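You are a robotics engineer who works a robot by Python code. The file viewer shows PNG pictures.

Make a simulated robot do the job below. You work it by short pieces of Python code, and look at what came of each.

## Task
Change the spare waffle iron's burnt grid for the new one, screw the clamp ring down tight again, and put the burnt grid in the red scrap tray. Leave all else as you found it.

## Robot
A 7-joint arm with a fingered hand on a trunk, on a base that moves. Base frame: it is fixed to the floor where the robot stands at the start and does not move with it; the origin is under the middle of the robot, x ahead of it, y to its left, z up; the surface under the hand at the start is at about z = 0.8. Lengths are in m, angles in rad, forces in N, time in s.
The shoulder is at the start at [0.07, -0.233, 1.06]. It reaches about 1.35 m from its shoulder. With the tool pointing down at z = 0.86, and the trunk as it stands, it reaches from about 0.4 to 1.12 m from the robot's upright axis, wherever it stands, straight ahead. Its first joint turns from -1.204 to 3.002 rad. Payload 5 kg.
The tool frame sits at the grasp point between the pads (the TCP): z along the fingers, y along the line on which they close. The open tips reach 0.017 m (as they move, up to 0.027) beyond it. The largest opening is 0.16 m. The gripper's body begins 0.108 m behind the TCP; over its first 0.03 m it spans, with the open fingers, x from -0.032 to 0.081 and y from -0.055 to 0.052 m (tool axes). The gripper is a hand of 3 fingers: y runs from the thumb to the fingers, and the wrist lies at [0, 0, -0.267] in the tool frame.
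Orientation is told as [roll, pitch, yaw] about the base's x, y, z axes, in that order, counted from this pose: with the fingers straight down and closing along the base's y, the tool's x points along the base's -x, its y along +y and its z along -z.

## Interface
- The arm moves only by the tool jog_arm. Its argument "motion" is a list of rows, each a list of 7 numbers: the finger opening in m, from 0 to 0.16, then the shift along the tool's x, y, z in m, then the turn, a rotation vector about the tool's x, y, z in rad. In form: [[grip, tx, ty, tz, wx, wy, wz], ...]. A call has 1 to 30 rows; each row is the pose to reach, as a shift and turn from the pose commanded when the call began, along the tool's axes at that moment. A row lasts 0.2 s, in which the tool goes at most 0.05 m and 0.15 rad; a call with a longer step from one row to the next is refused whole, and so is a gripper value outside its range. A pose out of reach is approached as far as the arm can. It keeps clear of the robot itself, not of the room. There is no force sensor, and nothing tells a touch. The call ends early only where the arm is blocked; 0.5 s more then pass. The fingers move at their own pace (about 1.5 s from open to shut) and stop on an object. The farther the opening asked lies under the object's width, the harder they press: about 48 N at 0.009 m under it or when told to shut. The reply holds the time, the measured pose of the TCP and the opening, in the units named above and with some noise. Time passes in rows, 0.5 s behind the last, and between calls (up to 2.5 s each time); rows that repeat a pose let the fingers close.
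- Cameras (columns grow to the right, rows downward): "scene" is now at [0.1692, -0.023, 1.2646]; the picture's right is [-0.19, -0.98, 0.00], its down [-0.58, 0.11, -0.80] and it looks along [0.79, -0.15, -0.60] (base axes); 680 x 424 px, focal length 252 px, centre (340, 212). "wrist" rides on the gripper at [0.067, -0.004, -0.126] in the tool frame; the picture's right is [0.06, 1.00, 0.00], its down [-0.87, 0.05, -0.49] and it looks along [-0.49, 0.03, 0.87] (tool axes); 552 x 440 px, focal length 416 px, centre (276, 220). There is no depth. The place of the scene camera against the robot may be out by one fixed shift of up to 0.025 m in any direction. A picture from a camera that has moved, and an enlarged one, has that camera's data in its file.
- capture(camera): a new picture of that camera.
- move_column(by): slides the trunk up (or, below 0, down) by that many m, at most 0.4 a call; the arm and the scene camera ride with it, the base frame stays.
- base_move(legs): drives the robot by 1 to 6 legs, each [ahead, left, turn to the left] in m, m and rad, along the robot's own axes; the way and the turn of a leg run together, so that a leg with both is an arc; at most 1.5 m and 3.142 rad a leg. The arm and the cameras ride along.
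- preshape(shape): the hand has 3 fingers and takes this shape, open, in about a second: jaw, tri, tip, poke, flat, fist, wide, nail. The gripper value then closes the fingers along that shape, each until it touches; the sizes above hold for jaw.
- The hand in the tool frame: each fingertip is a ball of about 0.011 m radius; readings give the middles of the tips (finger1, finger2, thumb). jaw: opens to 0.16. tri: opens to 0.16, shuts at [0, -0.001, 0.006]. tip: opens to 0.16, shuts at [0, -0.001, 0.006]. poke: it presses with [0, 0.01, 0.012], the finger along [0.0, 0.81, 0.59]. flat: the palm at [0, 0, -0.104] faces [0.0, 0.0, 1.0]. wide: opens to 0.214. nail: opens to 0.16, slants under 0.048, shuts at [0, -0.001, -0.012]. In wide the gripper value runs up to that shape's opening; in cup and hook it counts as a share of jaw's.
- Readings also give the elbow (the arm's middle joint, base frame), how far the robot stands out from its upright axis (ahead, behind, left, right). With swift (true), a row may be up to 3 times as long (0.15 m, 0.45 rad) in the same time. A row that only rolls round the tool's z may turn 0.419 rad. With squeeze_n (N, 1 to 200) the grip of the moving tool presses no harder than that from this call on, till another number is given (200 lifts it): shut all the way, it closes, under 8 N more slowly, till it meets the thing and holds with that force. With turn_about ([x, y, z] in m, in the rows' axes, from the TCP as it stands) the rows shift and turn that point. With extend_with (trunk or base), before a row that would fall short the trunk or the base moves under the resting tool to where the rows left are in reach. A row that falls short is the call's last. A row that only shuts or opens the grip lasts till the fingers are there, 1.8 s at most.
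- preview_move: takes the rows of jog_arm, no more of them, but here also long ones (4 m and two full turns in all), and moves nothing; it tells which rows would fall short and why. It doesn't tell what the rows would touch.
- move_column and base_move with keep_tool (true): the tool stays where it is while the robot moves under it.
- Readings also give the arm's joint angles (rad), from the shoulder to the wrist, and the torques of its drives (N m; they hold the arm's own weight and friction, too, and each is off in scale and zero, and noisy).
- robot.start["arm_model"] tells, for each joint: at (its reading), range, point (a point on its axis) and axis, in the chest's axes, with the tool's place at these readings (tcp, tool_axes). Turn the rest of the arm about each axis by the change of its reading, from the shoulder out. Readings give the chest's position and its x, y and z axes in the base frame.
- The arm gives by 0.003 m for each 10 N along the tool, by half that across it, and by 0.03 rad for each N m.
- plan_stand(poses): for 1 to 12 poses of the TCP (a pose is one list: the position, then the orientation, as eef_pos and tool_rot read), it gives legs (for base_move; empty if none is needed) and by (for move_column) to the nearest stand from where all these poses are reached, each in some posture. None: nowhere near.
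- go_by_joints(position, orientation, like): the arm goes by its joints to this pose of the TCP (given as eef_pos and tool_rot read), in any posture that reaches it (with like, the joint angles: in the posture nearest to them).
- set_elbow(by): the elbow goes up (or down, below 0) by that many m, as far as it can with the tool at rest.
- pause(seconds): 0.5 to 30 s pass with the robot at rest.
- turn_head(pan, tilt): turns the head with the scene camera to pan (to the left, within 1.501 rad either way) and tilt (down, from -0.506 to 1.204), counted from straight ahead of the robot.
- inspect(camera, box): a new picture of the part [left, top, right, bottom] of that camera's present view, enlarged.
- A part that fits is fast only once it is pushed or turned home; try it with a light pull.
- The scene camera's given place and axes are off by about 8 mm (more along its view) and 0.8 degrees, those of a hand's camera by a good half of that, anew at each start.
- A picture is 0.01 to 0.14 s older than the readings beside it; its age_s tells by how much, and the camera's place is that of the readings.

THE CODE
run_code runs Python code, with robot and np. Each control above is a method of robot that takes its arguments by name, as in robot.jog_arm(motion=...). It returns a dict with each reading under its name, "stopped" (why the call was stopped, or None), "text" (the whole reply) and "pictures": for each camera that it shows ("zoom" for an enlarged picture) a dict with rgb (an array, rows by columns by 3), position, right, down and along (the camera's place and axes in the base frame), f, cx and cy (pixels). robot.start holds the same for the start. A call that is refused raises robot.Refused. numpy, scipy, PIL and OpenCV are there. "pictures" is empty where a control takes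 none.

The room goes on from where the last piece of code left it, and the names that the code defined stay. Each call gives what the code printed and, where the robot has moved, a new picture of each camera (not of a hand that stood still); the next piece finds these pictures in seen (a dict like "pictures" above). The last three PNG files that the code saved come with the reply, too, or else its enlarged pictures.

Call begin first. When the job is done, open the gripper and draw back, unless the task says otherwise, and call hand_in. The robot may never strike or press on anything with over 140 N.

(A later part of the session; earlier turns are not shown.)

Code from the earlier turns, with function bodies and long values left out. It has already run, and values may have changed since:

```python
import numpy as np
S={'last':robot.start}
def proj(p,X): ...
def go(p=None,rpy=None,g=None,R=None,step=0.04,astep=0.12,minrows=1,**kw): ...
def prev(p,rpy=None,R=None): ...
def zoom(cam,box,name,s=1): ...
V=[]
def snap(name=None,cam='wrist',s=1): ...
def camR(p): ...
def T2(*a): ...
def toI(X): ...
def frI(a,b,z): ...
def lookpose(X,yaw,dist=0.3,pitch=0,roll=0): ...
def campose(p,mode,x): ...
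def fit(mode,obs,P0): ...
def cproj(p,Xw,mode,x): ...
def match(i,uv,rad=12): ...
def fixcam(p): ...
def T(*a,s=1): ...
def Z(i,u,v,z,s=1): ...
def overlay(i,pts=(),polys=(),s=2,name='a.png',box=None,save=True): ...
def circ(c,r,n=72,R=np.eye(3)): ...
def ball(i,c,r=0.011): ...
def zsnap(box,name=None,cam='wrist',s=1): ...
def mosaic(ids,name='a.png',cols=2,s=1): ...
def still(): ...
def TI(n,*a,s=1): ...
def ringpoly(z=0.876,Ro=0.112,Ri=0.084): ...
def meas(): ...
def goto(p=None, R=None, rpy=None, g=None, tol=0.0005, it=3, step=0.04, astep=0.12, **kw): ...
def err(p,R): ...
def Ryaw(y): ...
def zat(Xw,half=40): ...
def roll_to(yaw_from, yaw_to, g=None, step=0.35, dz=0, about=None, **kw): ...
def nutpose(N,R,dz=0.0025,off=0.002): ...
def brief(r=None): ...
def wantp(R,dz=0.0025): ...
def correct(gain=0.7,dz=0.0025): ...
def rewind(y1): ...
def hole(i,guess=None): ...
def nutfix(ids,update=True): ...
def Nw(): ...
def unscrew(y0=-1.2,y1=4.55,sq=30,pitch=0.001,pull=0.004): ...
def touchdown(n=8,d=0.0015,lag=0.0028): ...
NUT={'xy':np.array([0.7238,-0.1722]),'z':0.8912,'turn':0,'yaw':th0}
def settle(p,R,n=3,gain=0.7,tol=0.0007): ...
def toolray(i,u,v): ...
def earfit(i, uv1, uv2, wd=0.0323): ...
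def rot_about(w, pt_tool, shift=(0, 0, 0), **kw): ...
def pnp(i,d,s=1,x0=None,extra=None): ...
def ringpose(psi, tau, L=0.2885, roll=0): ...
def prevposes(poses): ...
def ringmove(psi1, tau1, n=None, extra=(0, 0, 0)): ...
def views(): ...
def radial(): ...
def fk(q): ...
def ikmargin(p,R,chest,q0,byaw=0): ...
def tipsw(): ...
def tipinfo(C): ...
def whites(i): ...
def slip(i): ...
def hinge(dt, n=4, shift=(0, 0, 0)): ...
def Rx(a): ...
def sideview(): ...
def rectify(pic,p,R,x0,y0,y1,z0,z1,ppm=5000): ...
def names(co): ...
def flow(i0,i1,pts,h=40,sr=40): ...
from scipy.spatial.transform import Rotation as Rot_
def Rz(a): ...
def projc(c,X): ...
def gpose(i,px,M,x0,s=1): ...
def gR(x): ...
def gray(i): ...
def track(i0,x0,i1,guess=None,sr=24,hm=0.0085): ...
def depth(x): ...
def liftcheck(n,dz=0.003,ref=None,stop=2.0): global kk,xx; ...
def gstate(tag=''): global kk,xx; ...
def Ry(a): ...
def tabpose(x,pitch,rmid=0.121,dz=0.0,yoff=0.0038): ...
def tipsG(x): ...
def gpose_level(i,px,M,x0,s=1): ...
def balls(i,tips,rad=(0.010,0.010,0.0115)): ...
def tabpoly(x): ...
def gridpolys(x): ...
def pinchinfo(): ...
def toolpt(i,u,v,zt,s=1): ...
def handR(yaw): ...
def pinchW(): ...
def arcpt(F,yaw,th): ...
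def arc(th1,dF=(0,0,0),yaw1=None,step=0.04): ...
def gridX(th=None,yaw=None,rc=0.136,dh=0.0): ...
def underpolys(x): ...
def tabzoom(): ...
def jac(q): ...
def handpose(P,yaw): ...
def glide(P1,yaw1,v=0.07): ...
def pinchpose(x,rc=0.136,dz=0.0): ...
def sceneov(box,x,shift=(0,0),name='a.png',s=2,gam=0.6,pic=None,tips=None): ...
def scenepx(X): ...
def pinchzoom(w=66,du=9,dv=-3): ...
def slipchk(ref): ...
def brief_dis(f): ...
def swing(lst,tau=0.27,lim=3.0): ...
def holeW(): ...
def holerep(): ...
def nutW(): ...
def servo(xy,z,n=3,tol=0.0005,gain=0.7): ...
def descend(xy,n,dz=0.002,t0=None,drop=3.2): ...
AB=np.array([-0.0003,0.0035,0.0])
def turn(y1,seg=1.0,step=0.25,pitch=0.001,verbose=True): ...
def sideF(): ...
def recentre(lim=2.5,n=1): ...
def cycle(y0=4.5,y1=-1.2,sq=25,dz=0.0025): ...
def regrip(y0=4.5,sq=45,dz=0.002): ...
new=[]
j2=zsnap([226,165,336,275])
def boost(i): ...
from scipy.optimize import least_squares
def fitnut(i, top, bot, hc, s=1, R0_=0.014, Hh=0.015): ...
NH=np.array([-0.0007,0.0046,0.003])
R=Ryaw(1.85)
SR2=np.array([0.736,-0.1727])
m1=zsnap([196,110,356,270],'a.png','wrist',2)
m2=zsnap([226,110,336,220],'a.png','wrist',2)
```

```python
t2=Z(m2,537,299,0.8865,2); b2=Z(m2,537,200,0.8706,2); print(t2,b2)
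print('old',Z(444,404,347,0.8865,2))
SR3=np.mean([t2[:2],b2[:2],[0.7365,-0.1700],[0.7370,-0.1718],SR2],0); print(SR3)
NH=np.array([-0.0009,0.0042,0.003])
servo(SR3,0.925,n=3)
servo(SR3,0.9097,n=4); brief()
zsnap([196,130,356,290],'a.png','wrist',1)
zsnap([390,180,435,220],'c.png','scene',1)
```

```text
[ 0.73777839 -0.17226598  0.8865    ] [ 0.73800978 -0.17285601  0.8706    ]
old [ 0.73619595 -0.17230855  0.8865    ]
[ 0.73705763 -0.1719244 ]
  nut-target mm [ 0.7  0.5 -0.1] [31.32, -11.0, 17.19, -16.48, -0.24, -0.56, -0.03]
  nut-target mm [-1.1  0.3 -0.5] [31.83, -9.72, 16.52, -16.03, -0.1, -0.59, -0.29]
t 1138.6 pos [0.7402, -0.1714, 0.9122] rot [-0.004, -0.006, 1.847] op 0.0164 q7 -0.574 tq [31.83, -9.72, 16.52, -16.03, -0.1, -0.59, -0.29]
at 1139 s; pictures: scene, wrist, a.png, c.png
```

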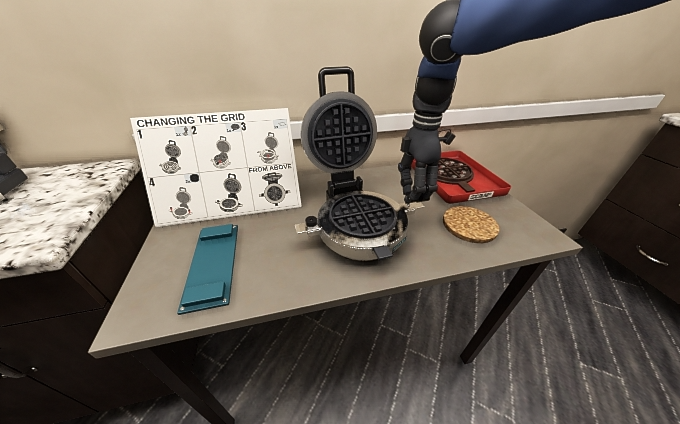

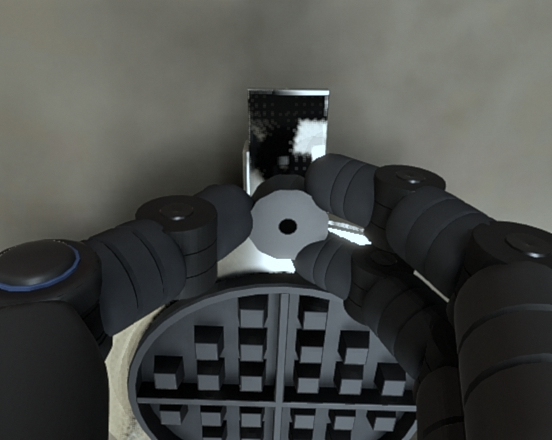

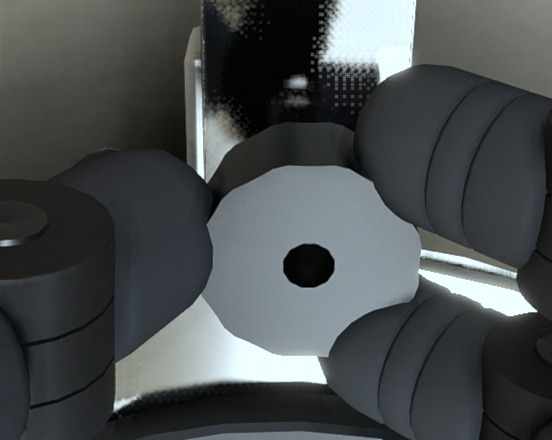

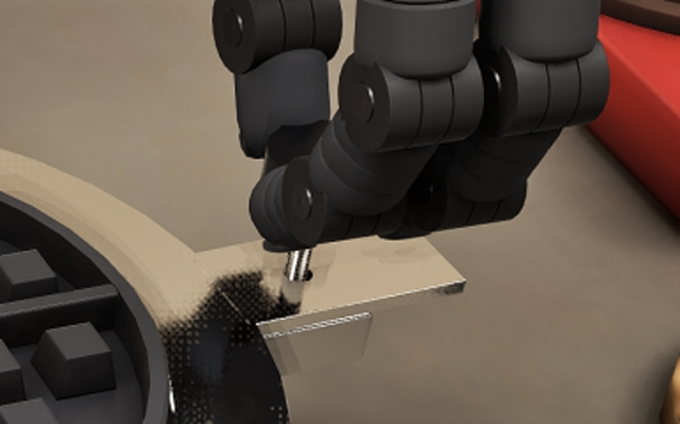

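```python
descend(SR3,9,t0=31.8); brief()
m3=zsnap([226,165,336,275],'a.png','wrist',1)
zsnap([390,180,435,220],'c.png','scene',1)
```

```text
[ 0.9 -1. ] 0.9067 cmd 0.907 [32.07, -9.98, 17.49, -14.49, -0.17, -0.69, -0.11]
   [0.3 0.2] 0.9047 cmd 0.905 [32.33, -9.85, 16.52, -14.63, -0.18, -0.73, -0.04]
   [-0.2 -0.2] 0.9031 cmd 0.903 [31.58, -9.08, 15.42, -13.81, -0.86, -0.72, 0.02]
   [ 1.  -0.9] 0.9017 cmd 0.901 [31.76, -9.06, 15.98, -15.52, -0.51, -0.81, -0.02]
   [1.5 1.1] 0.8976 cmd 0.899 [31.28, -10.63, 15.77, -15.55, -0.47, -0.7, -0.17]
   [0.3 1.3] 0.8967 cmd 0.897 [30.14, -10.15, 16.18, -11.99, -0.89, -0.27, -0.15]
   [-0.1  0.5] 0.8949 cmd 0.895 [31.53, -10.57, 15.67, -12.72, -0.74, -0.3, 0.0]
   [-1.1  0.2] 0.8933 cmd 0.893 [30.32, -10.38, 15.78, -10.42, -0.84, 0.1, -0.15]
   [-0.9  0.3] 0.8928 cmd 0.891 [29.08, -11.04, 14.5, -10.16, -0.9, 0.11, -0.14]
t 1144.2 pos [0.7404, -0.1714, 0.8958] rot [-0.006, -0.006, 1.847] op 0.0161 q7 -0.572 tq [29.08, -11.04, 14.5, -10.16, -0.9, 0.11, -0.14]
at 1144 s; pictures: scene, wrist, a.png, c.png
```

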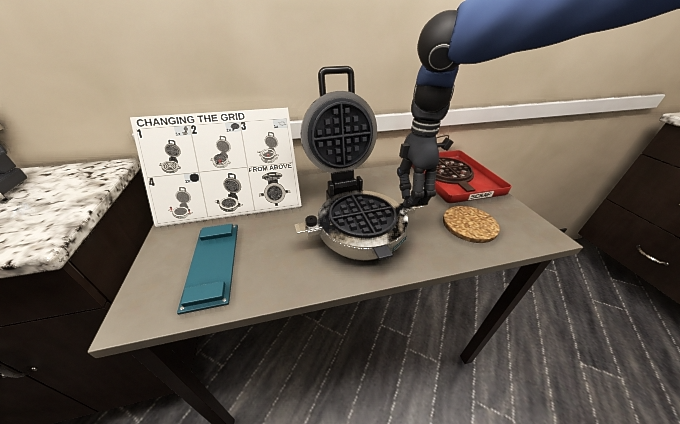

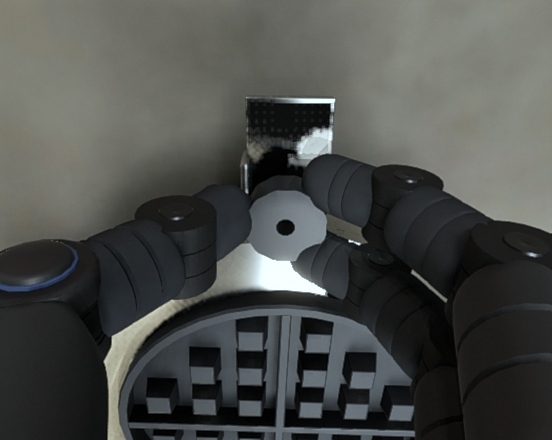

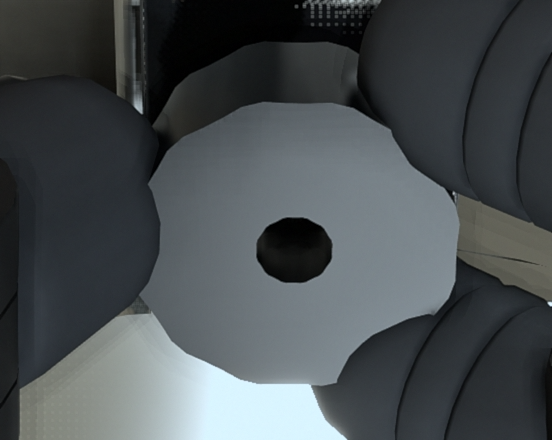

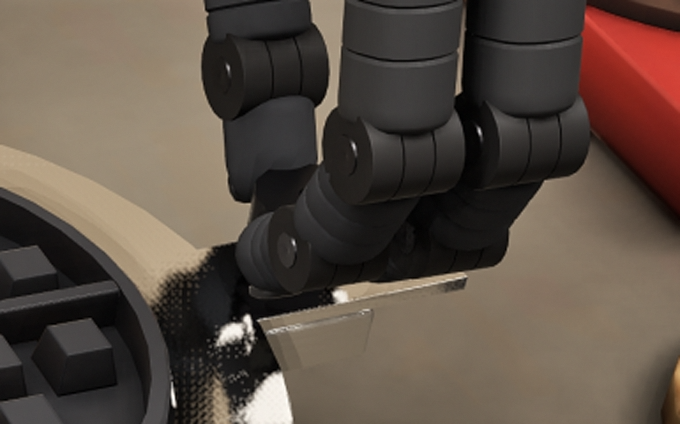

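```python
print(toolpt(m3,294,250,0.0025))
go(g=0.0,minrows=1,squeeze_n=20); print(recentre(n=2)); brief()
pm,Rm=meas(); NUT.update(xy=(pm+Rm@AB)[:2],z=0.8935,turn=0,yaw=1.85); print(NUT)
o=turn(-1.5,seg=0.6,step=0.2); brief()
m4=zsnap([226,165,336,275],'a.png','wrist',1)
```

```text
[-0.00136818  0.0036536   0.0025    ]
[-0.78312296 -0.63197588]
t 1145.6 pos [0.7419, -0.1715, 0.8961] rot [-0.004, -0.006, 1.847] op 0.0164 q7 -0.574 tq [31.1, -11.29, 15.42, -13.12, -0.61, -0.5, -0.09] 
{'xy': array([ 0.73845085, -0.17216576]), 'z': 0.8935, 'turn': 0, 'yaw': 1.85}
   yaw 1.29 lag 0.001 j7 -0.17 j1 29.6 j5 -0.8 j6 -0.1 z 0.8960 op 0.0164 [-0.   0.1] 
   yaw 0.73 lag 0.004 j7 -0.23 j1 29.8 j5 0.2 j6 -0.6 z 0.8949 op 0.0164 [0.3 0.2] 
   yaw 0.18 lag 0.002 j7 -0.15 j1 31.1 j5 0.5 j6 -0.9 z 0.8951 op 0.0164 [ 0.4 -0.5] 
   yaw -0.38 lag 0.002 j7 -0.06 j1 29.2 j5 -0.2 j6 -0.6 z 0.8946 op 0.0164 [-1.8 -0.2] 
   yaw -0.94 lag 0.002 j7 -0.09 j1 30.8 j5 0.6 j6 -1.2 z 0.8948 op 0.0164 [-1.7 -0.8] 
   yaw -1.50 lag 0.004 j7 -0.23 j1 31.7 j5 -2.4 j6 -1.5 z 0.8961 op 0.0164 [-2.   0.5] 
t 1152.6 pos [0.733, -0.1714, 0.8959] rot [-0.003, 0.007, -1.498] op 0.0164 q7 2.742 tq [29.67, -9.21, 15.93, -15.25, -0.17, -1.11, 0.09]
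at 1153 s; pictures: scene, wrist, a.png
```

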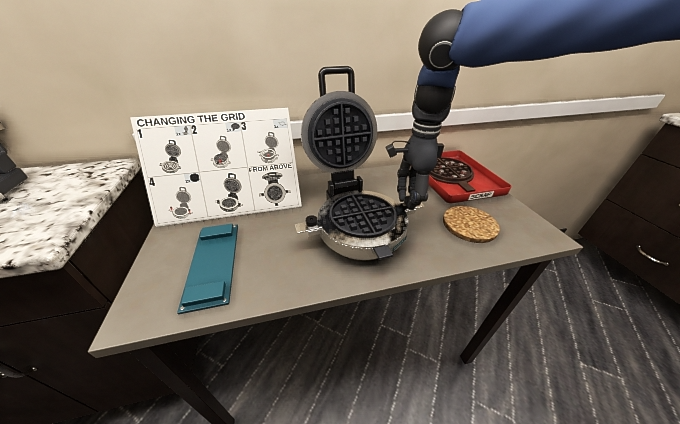

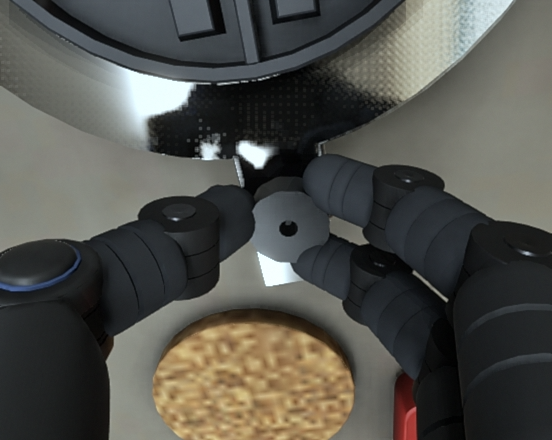

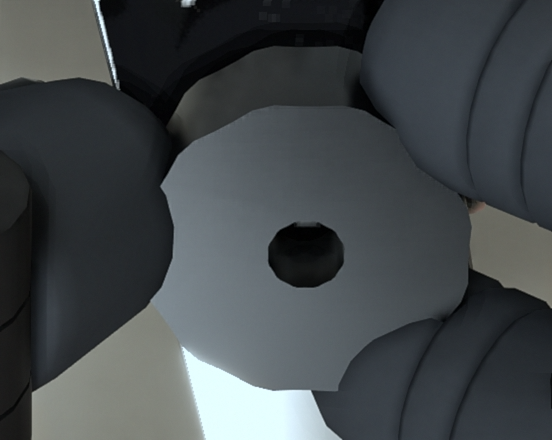

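```python
p0=S['p'].copy()
for k in range(4):
    go(S['p']+[0,0,0.0015],minrows=2); print(round(S['p'][2],4),S['last']['eef_pos'],S['last']['joint torques'])
    if S['last']['joint torques'][0]>38: break
m5=zsnap([226,165,336,275]); 
go(p0+[0,0,0.001],minrows=2); brief()
mosaic([m4,m5],'a.png')
```

```text
0.895 [0.7328, -0.1715, 0.8962] [32.13, -8.49, 16.8, -12.89, -1.56, -0.84, 0.13]
0.8965 [0.7327, -0.1715, 0.8965] [33.23, -9.15, 17.46, -11.54, -2.19, -1.0, 0.01]
0.898 [0.7329, -0.1713, 0.8958] [36.53, -9.36, 21.14, -16.44, -1.49, -1.08, -0.05]
0.8995 [0.7328, -0.1712, 0.8963] [37.74, -9.04, 22.8, -16.78, -0.75, -0.69, -0.15]
t 1155.7 pos [0.7329, -0.1711, 0.8955] rot [-0.003, 0.007, -1.498] op 0.0159 q7 2.749 tq [32.32, -10.29, 19.39, -14.63, 0.39, -0.75, -0.11]
at 1156 s; pictures: scene, wrist, a.png
```

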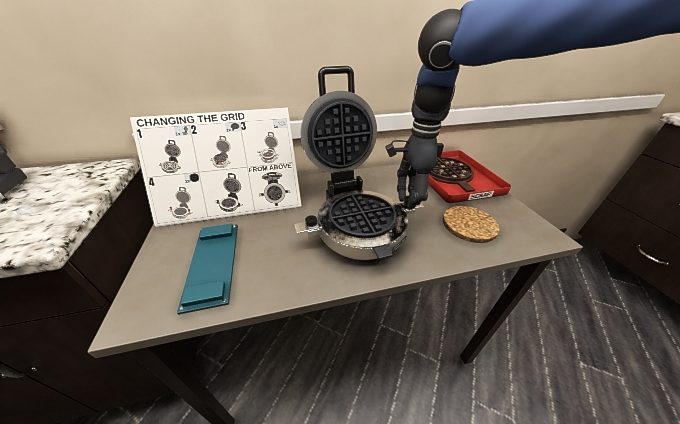

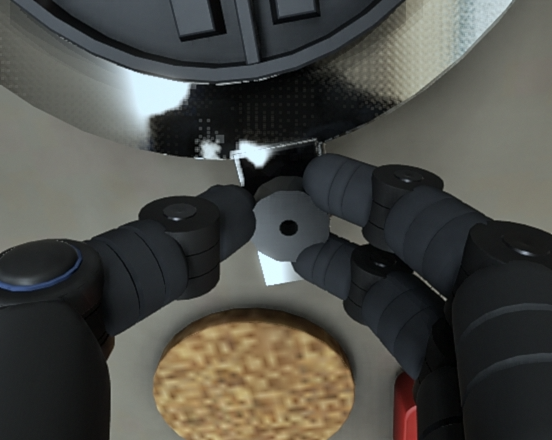

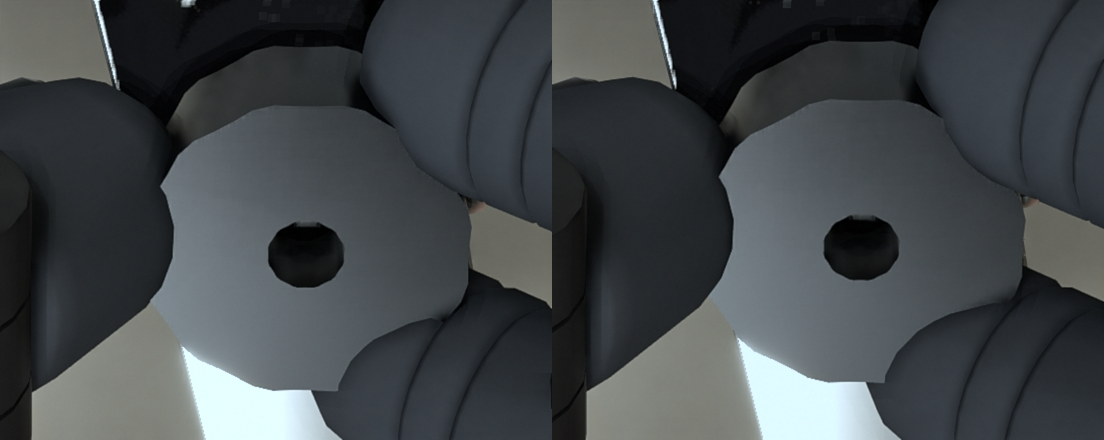

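```python
NUT['xy']=np.array([0.7372,-0.1720]); NUT['z']=0.8933
o=cycle(4.15,-1.5,sq=22); a1=zsnap([241,175,331,265])
o=cycle(4.15,-1.5,sq=22); a2=zsnap([241,175,331,265])
mosaic([a1,a2],'a.png')
```

```text
grip err [-0.0002  0.      0.0001] F [ 1.4 -0.1] op 0.0192 z 0.8944
   yaw 3.21 lag -0.001 j7 -0.03 j1 33.9 j5 -2.2 j6 -0.9 z 0.8942 op 0.0186 [-0.8 -0.3] 
   yaw 2.27 lag -0.001 j7 -0.05 j1 33.2 j5 -3.0 j6 -0.2 z 0.8939 op 0.0186 [1.2 1.2] 
   yaw 1.33 lag -0.002 j7 -0.14 j1 34.3 j5 0.1 j6 0.0 z 0.8941 op 0.0188 [2.1 0.4] 
   yaw 0.38 lag -0.006 j7 -0.01 j1 33.7 j5 2.9 j6 -0.2 z 0.8935 op 0.0183 [ 2.2 -0.3] 
   yaw -0.56 lag -0.006 j7 -0.13 j1 34.4 j5 1.5 j6 -0.5 z 0.8927 op 0.0183 [ 1.8 -0. ] 
   yaw -1.50 lag 0.000 j7 -0.01 j1 34.0 j5 1.7 j6 -1.2 z 0.8935 op 0.0178 [-1.1 -0.1] 
 turns 1.43
 grip err [-0.0014  0.0005 -0.0012] F [0.6 2.3] op 0.0174 z 0.8956
   yaw 3.21 lag -0.004 j7 -0.23 j1 34.8 j5 -0.8 j6 -1.0 z 0.8958 op 0.0168 [-0.4  0.7] 
   yaw 2.27 lag -0.002 j7 -0.21 j1 35.9 j5 -1.2 j6 -1.3 z 0.8945 op 0.0168 [-0.4 -0.7] 
   yaw 1.33 lag 0.003 j7 -0.07 j1 35.1 j5 -1.1 j6 -0.7 z 0.8944 op 0.0168 [0.7 0.8] 
   yaw 0.38 lag -0.002 j7 0.00 j1 33.4 j5 -2.3 j6 -0.5 z 0.8948 op 0.0163 [1.  1.1] 
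   yaw -0.56 lag -0.002 j7 -0.18 j1 33.6 j5 1.1 j6 -0.1 z 0.8945 op 0.0157 [ 1.3 -0.4] 
   yaw -1.50 lag -0.005 j7 0.02 j1 32.5 j5 1.6 j6 -0.5 z 0.8941 op 0.0157 [ 0.2 -1.3] 
 turns 2.33
at 1191 s; pictures: scene, wrist, a.png
```

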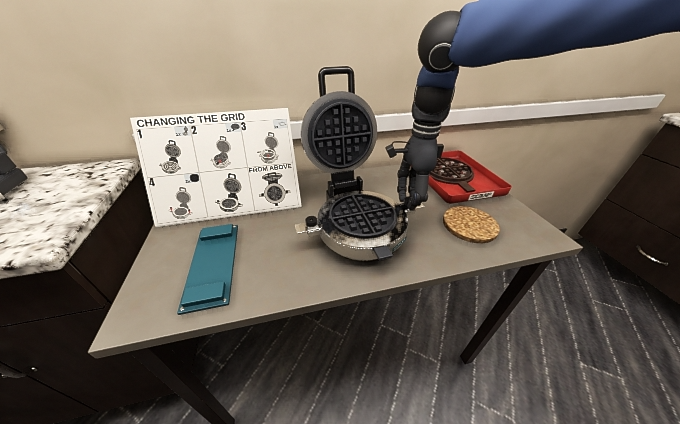

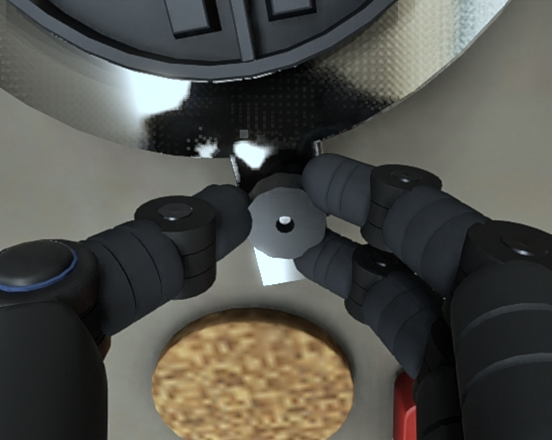

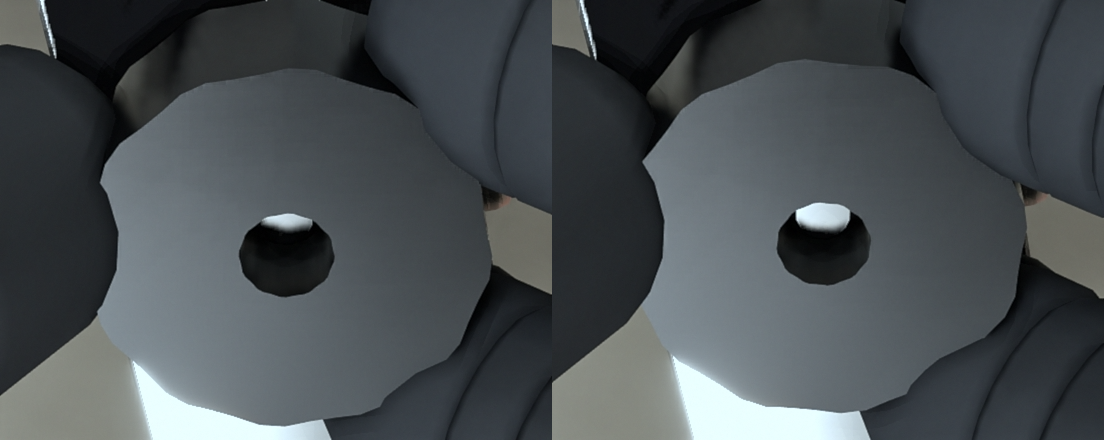

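```python
print(NUT)
o=cycle(4.15,-1.5,sq=22,dz=0.0008); a3=zsnap([241,175,331,265])
mosaic([a1,a2,a3,481],'a.png')
```

```text
{'xy': array([ 0.7372, -0.172 ]), 'z': np.float64(0.891501549143062), 'turn': np.float64(14.649999999999999), 'yaw': np.float64(-1.5)}
 grip err [-0.0004  0.0008 -0.0006] F [ 1.3 -1.3] op 0.0224 z 0.8902
   yaw 3.21 lag 0.005 j7 -0.08 j1 31.5 j5 -3.7 j6 0.7 z 0.8915 op 0.0196 [1.7 1.5] 
   yaw 2.27 lag -0.002 j7 0.00 j1 30.8 j5 1.8 j6 0.5 z 0.8910 op 0.0196 [ 3.4 -1.2] 
   yaw 1.33 lag 0.000 j7 0.04 j1 31.5 j5 5.2 j6 -0.7 z 0.8924 op 0.0191 [ 1.4 -1.8] 
   yaw 0.38 lag 0.003 j7 -0.16 j1 27.2 j5 -10.1 j6 2.4 z 0.8943 op 0.0178 [7.3 2.7] 
   yaw -0.56 lag -0.003 j7 -0.07 j1 27.1 j5 8.4 j6 3.4 z 0.8938 op 0.0179 [ 8.  -5.2] 
   yaw -1.50 lag 0.003 j7 0.04 j1 29.3 j5 16.1 j6 -1.2 z 0.8915 op 0.0176 [  2.6 -13.4] 
 turns 3.23
at 1209 s; pictures: scene, wrist, a.png
```

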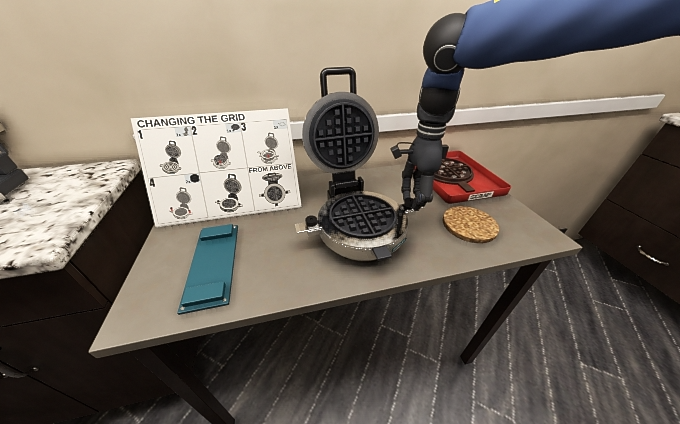

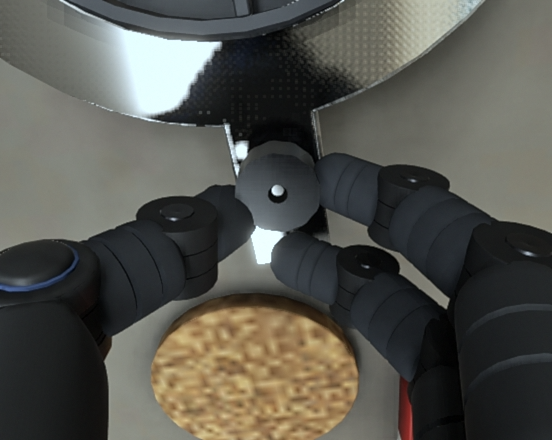

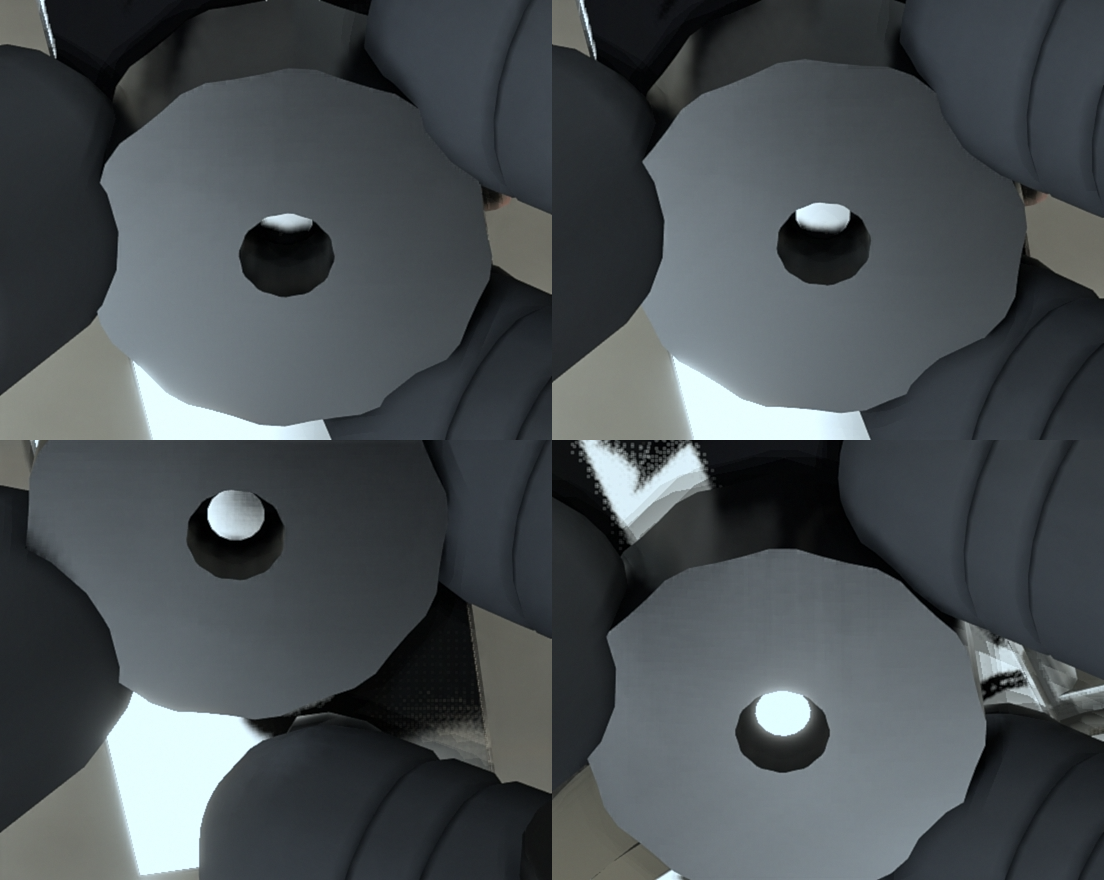

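```python
go(g=0.05,minrows=2,squeeze_n=200); brief()
go(S['p']+[0,0,0.03],step=0.015); brief()
ids=[]
NUT['z']=0.8895
for y in (-1.5,0.3,1.85):
    goto(wantp(Ryaw(y),0.032),Ryaw(y),g=0.046); NUT['yaw']=y
    ids.append(zat(Nw(),40))
Xw=nutfix(ids,update=False)
mosaic(ids+[63,62,61],'a.png',cols=3)
zsnap([285,175,435,275],'c.png','scene',2)
```

```text
t 1210.7 pos [0.7363, -0.1829, 0.8918] rot [-0.003, 0.005, -1.498] op 0.0501 q7 2.735 tq [31.8, -9.66, 18.23, -13.71, -0.26, -0.75, -0.02] 
t 1211.9 pos [0.7371, -0.182, 0.9204] rot [-0.003, 0.005, -1.498] op 0.0505 q7 2.717 tq [32.11, -11.17, 17.0, -13.21, -0.44, -0.62, 0.04] 
nut [ 0.7346 -0.1741  0.891 ] pred [ 0.7372 -0.172 ] 0.8895 res 9.6 sc [0.25, 0.37, 0.36]
at 1223 s; pictures: scene, wrist, a.png, c.png
```

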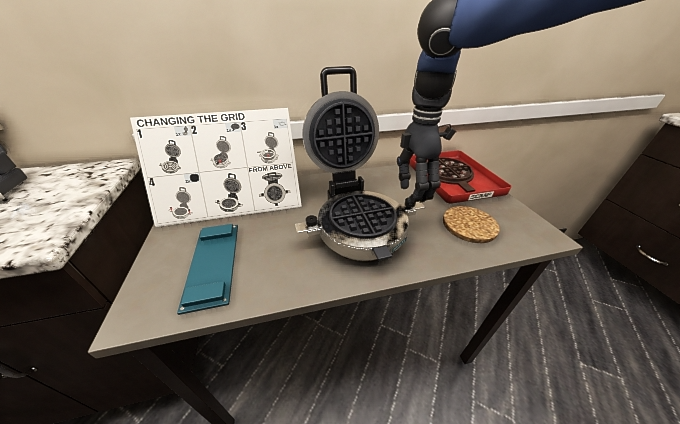

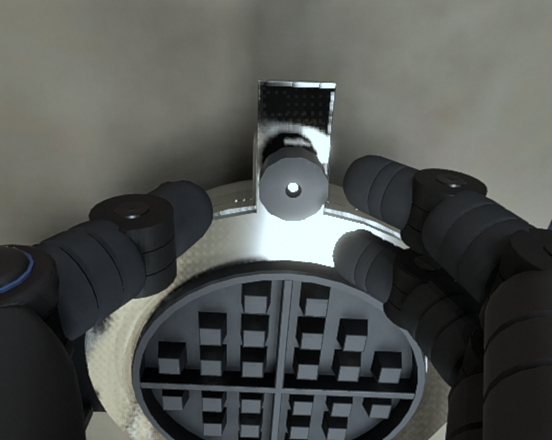

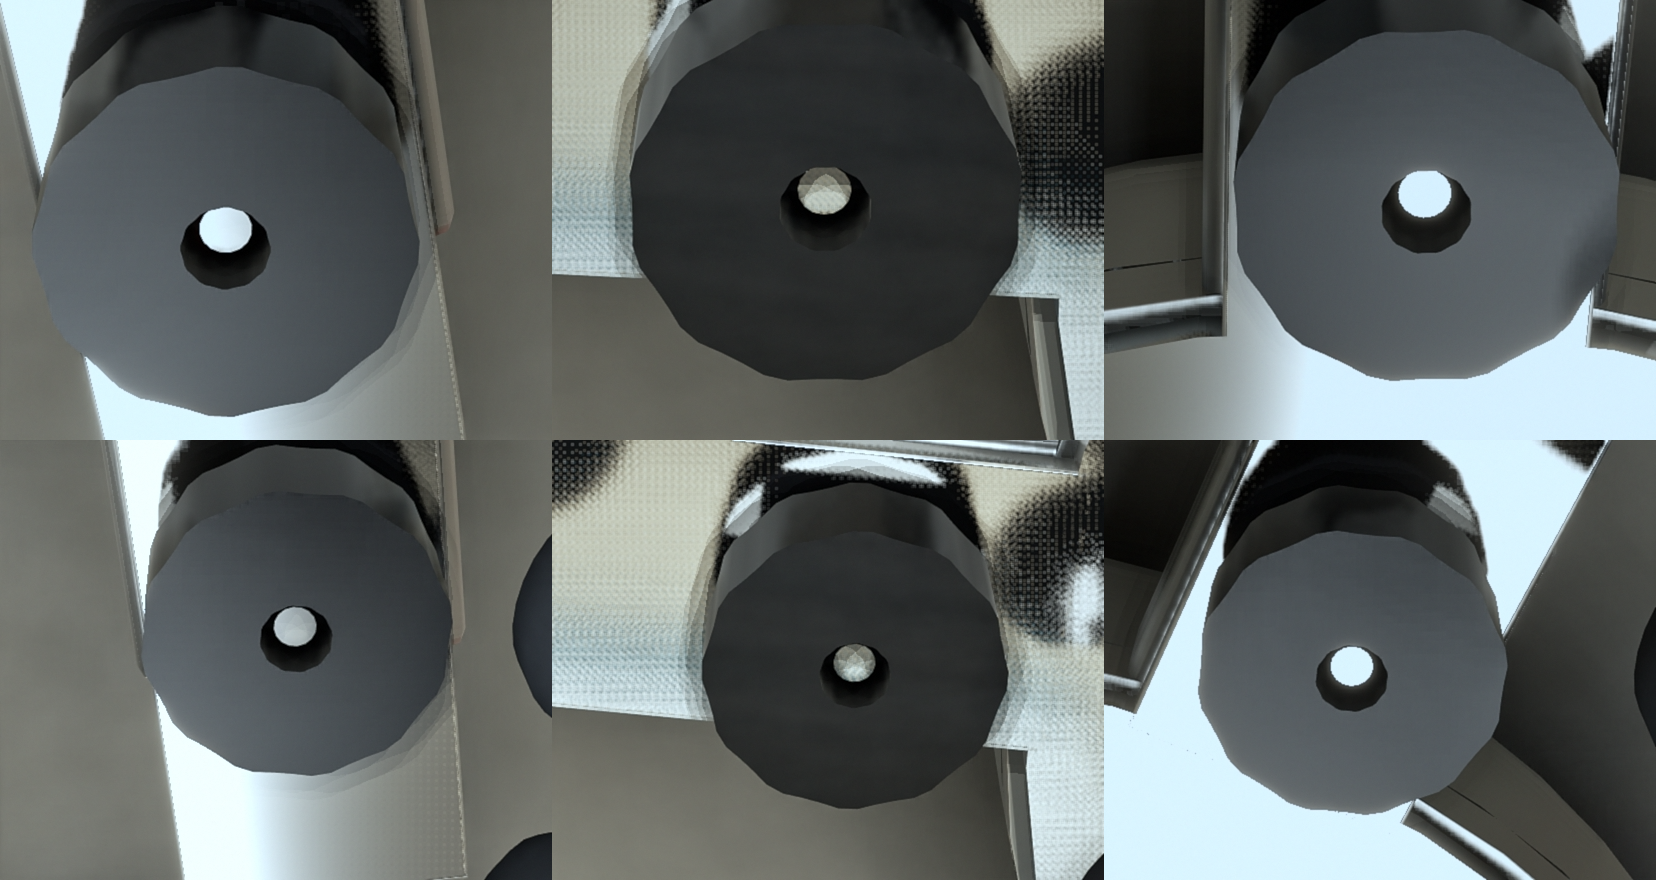

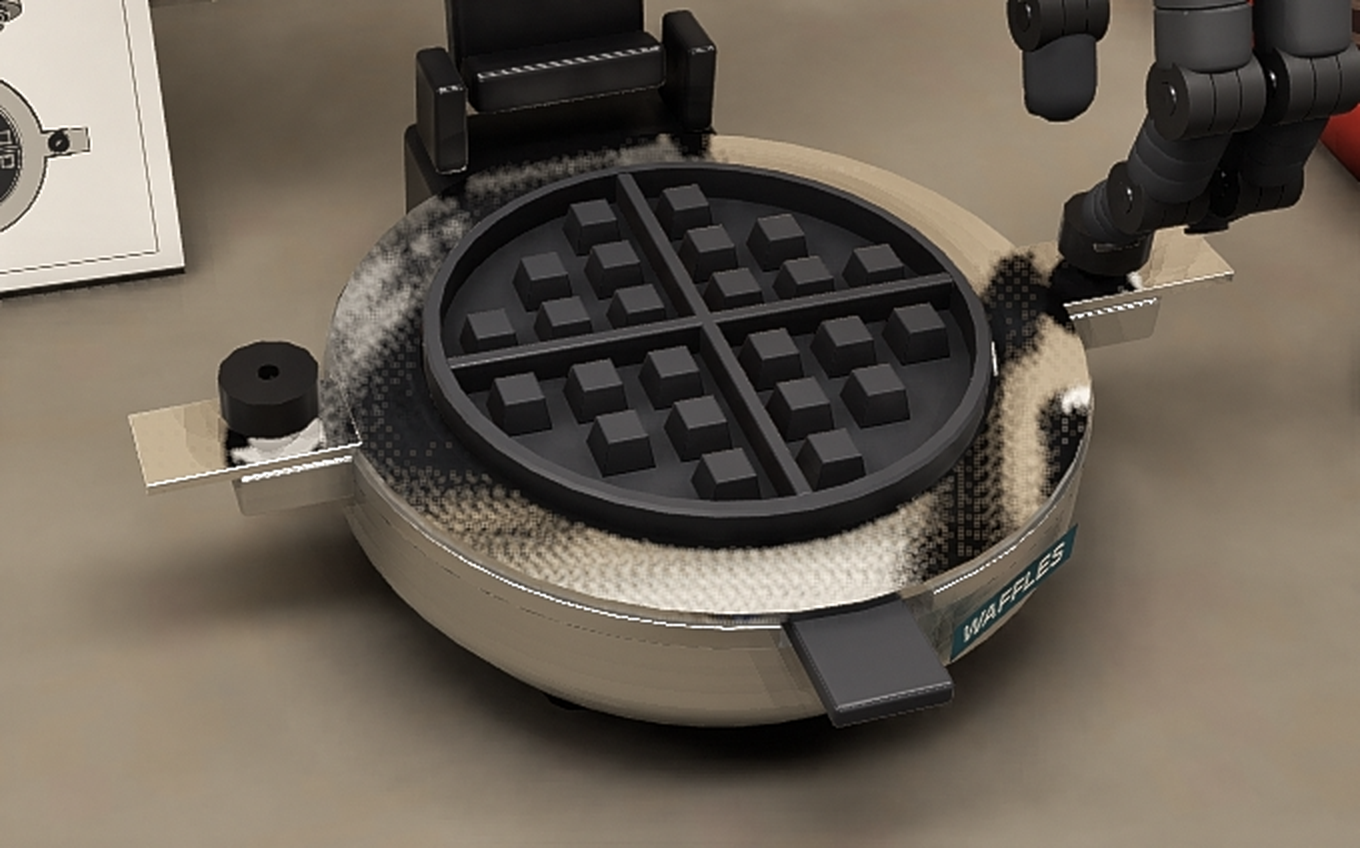

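```python
NUT['xy']=Xw[:2].copy(); NUT['z']=0.8897
def recentre(lim=2.5,n=1):
    for _ in range(n):
        F=sideF()
        if np.linalg.norm(F)<lim: break
        d=-np.array([*F,0])*0.00009; nn=np.linalg.norm(d)
        if nn>0.0012: d*=0.0012/nn
        go(S['p']+d)
    return sideF()
def turn2(y1,seg=0.45,step=0.16,pics=None,Fmax=20,Tmax=0.8):
    y0=NUT['yaw']; n=int(np.ceil(abs(y1-y0)/seg)); ys=np.linspace(y0,y1,n+1)
    for a_,b_ in zip(ys[:-1],ys[1:]):
        r=roll_to(a_,b_,about=AB,step=step,dz=0.001*(b_-a_)/2/np.pi); NUT['yaw']=b_; NUT['turn']+=a_-b_
        pm,Rm=meas(); lag=Rot_.from_matrix(Rm@S['R'].T).as_rotvec()[2]; tq=r['joint torques']; F=sideF()
        print('  yaw %.2f turns %.2f lag %.3f j7 %.2f j1 %.1f z %.4f op %.4f'%(b_,NUT['turn']/2/np.pi,lag,tq[6],tq[0],pm[2],r['opening']),'F',np.round(F,0),np.round(((pm+Rm@AB)[:2]-NUT['xy'])*1000,1),r['stopped'] or '')
        if pics is not None: pics.append(zsnap([231,165,341,275]))
        if r['stopped'] or abs(tq[6])>Tmax or np.linalg.norm(F)>Fmax: return False
        recentre()
    return True
r=roll_to(1.85,4.15,about=AB,step=0.35); NUT['yaw']=4.15
go(S['p']+[0,0,-0.027],step=0.012,g=0.044)
print(correct(dz=0.003),correct(dz=0.003)); brief()
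go(g=0.0,minrows=2,squeeze_n=25); print(recentre(n=2)); brief()
pics=[zsnap([231,165,341,275])]
turn2(1.9,pics=pics)
mosaic(pics,'a.png',cols=3)
```

```text
[-0.0002 -0.0017  0.0001] [-0.     -0.0012 -0.0004]
t 1227.0 pos [0.7318, -0.1708, 0.8931] rot [-0.002, -0.005, -2.133] op 0.0428 q7 -2.845 tq [30.28, -11.0, 15.28, -15.42, -0.38, -0.69, -0.14] 
[-0.39478495  0.26282158]
t 1228.1 pos [0.7318, -0.1708, 0.8935] rot [-0.003, -0.003, -2.133] op 0.018 q7 -2.845 tq [30.72, -10.04, 13.72, -14.47, -0.28, -0.53, -0.12] 
  yaw 3.78 turns 3.29 lag 0.007 j7 -0.06 j1 30.9 z 0.8920 op 0.0194 F [-1. -1.] [ 1.1 -0.4] 
  yaw 3.40 turns 3.35 lag 0.005 j7 -0.11 j1 32.0 z 0.8931 op 0.0191 F [2. 1.] [-0.5 -1.4] 
  yaw 3.03 turns 3.41 lag 0.000 j7 -0.08 j1 31.9 z 0.8916 op 0.0190 F [0. 1.] [0.6 0.2] 
  yaw 2.65 turns 3.47 lag 0.006 j7 0.00 j1 33.4 z 0.8906 op 0.0190 F [0. 2.] [-0.8  0.1] 
  yaw 2.28 turns 3.53 lag 0.005 j7 -0.01 j1 31.8 z 0.8929 op 0.0192 F [1. 0.] [-0.9 -0.8] 
  yaw 1.90 turns 3.59 lag 0.004 j7 0.03 j1 32.4 z 0.8919 op 0.0187 F [4. 5.] [-0.3 -1.4]
at 1234 s; pictures: scene, wrist, a.png
```

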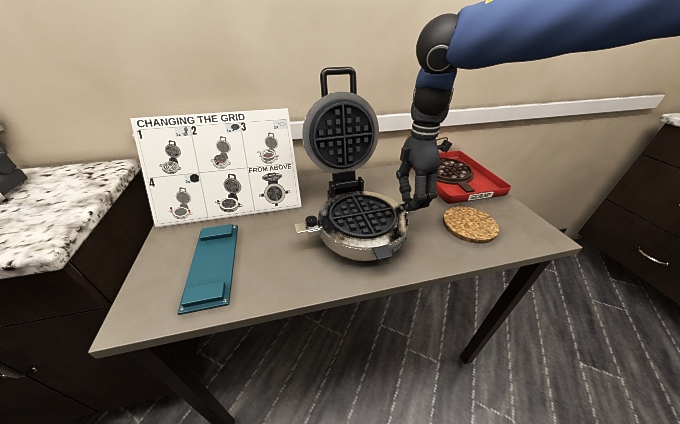

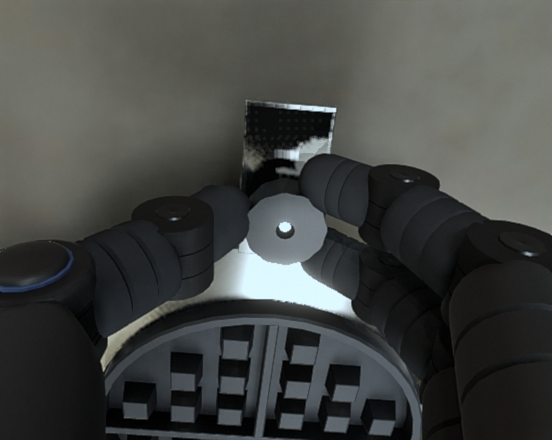

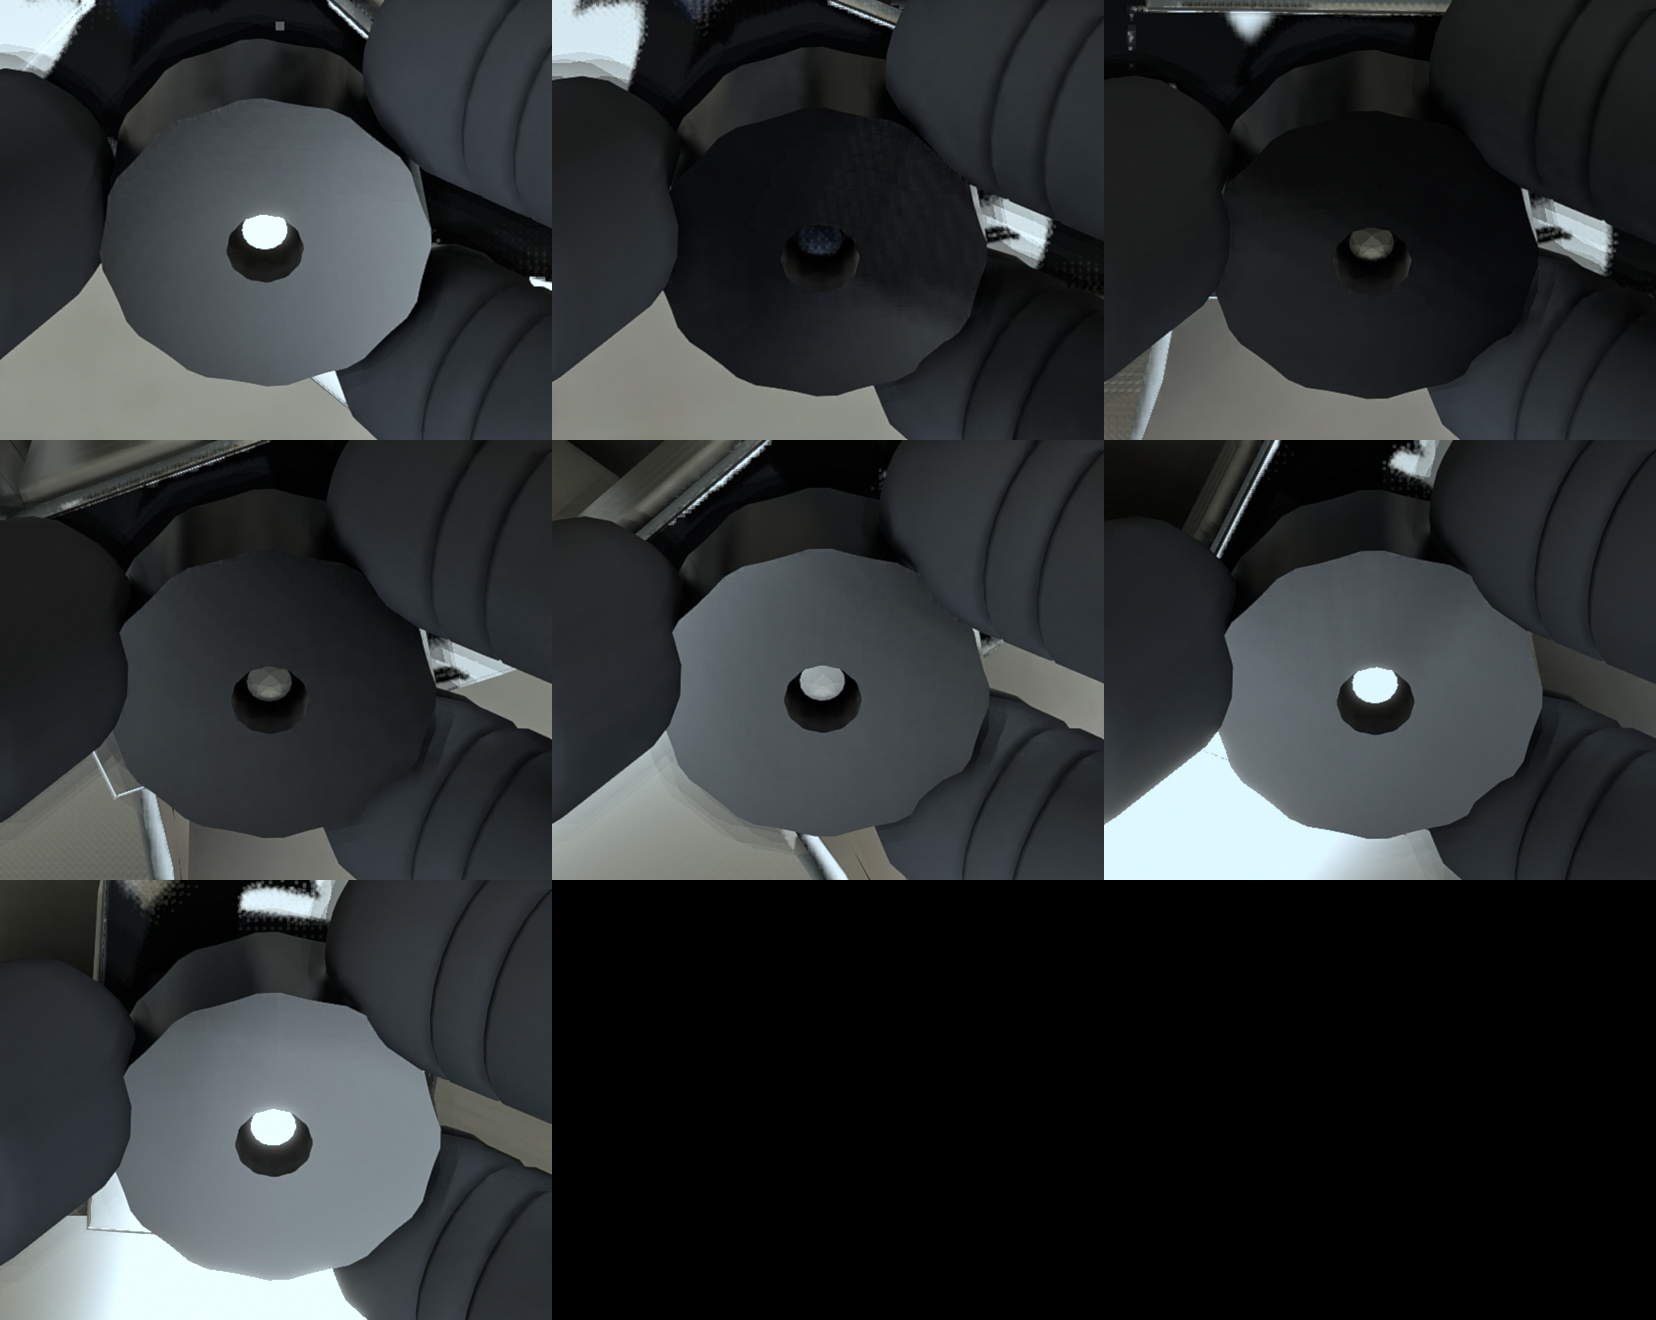

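```python
pics=[]
go(g=0.0,minrows=1,squeeze_n=35)
turn2(-1.5,seg=0.38,pics=pics,Tmax=0.45)
mosaic(pics,'a.png',cols=3,s=0.8)
```

```text
yaw 1.52 turns 3.65 lag 0.015 j7 0.45 j1 31.1 z 0.8925 op 0.0173 F [ 5. 20.] [-0.2 -6. ]
at 1236 s; pictures: scene, wrist, a.png
```

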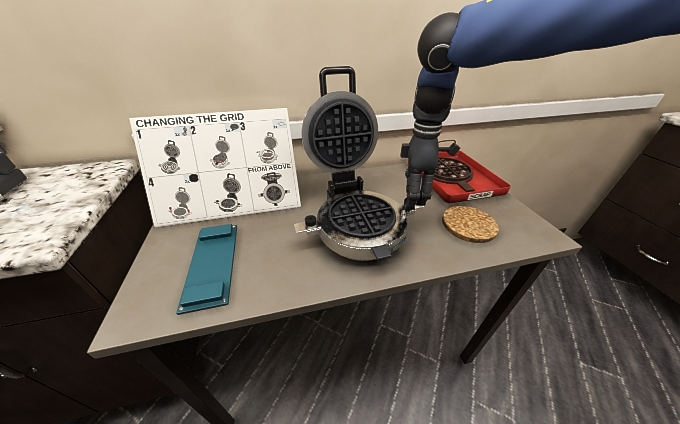

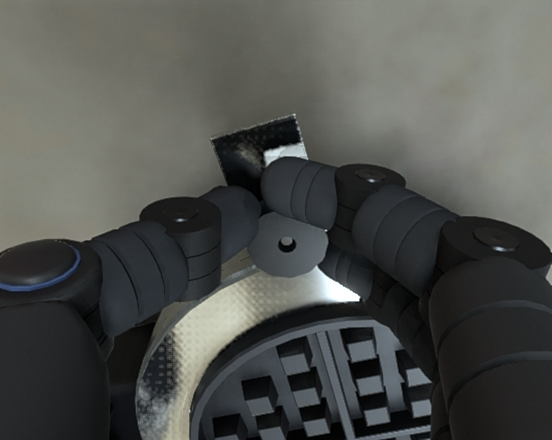

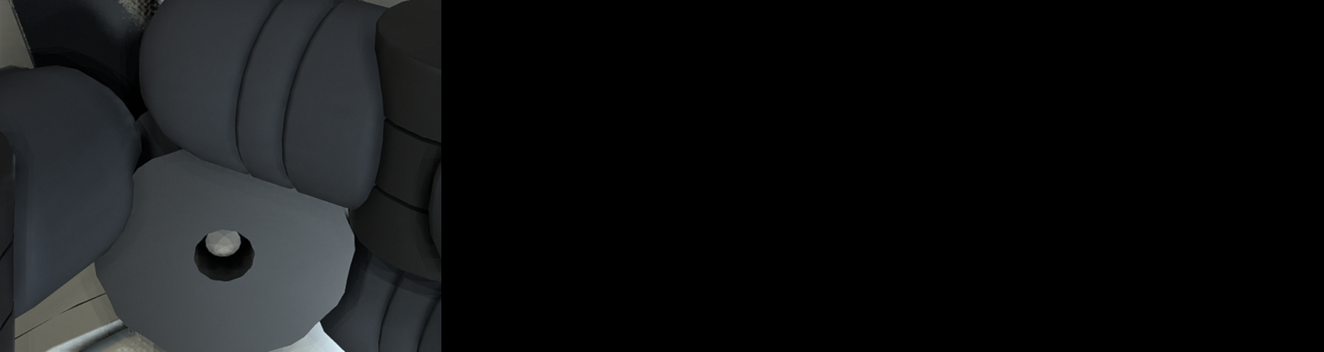

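```python
brief(); print({k:v for k,v in S['last'].items() if k not in('pictures','text')})
go(g=0.046,minrows=2,squeeze_n=200); brief()
go(S['p']+[0,0,0.03],step=0.015); brief()
ids2=[]
for y in (0.3,1.85):
    goto(wantp(Ryaw(y),0.032),Ryaw(y),g=0.046); NUT['yaw']=y
    ids2.append(zat(Nw(),40))
Xw=nutfix(ids2,update=False)
mosaic(ids[1:]+ids2+new[::-1],'a.png',cols=2)
```

```text
t 1235.8 pos [0.7379, -0.1805, 0.8925] rot [0.018, 0.004, 1.537] op 0.0173 q7 -0.311 tq [31.07, -14.19, 24.85, -10.96, 6.49, -0.18, 0.45] 
{'stopped': None, 'time': 1235.8, 'eef_pos': [0.7379, -0.1805, 0.8925], 'tool_rot': [0.018, 0.004, 1.537], 'opening': 0.0173, 'shape': 'jaw', 'fingertips': [[0.0152, 0.004, 0.0013], [-0.0147, 0.0256, 0.0064], [0.0005, -0.0168, 0.0033]], 'joint angles': [2.14, 0.579, -2.084, 1.874, -1.272, 0.403, -0.311], 'joint torques': [31.07, -14.19, 24.85, -10.96, 6.49, -0.18, 0.45], 'elbow': [0.4908, -0.5149, 1.3555], "joints allow a turn about the tool's z of": [3.316, -2.793], 'trunk travel left (down, up)': [-0.499, 0.441], 'robot x, y, heading': [0.0022, -0.0041, -0.001], 'stands out': [0.814, 0.28, 0.28, 0.614], 'chest position': [0.0052, -0.0051, 1.1077], 'chest axes': [[1.0, -0.0007, -0.0043], [0.0007, 1.0, 0.0049], [0.0043, -0.0049, 1.0]], 'head pan, tilt': [0.002, 0.648]}
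t 1237.5 pos [0.738, -0.176, 0.8915] rot [0.007, 0.0, 1.523] op 0.0496 q7 -0.286 tq [31.06, -10.61, 15.83, -12.17, -0.66, -0.74, -0.1] 
t 1238.6 pos [0.7389, -0.1742, 0.9238] rot [0.002, 0.0, 1.526] op 0.0463 q7 -0.295 tq [31.84, -9.82, 18.31, -13.52, -0.4, -0.74, -0.13] 
nut [ 0.734  -0.1732  0.8896] pred [ 0.7346 -0.1741] 0.8897 res 4.7 sc [0.41, 0.39]
at 1246 s; pictures: scene, wrist, a.png
```

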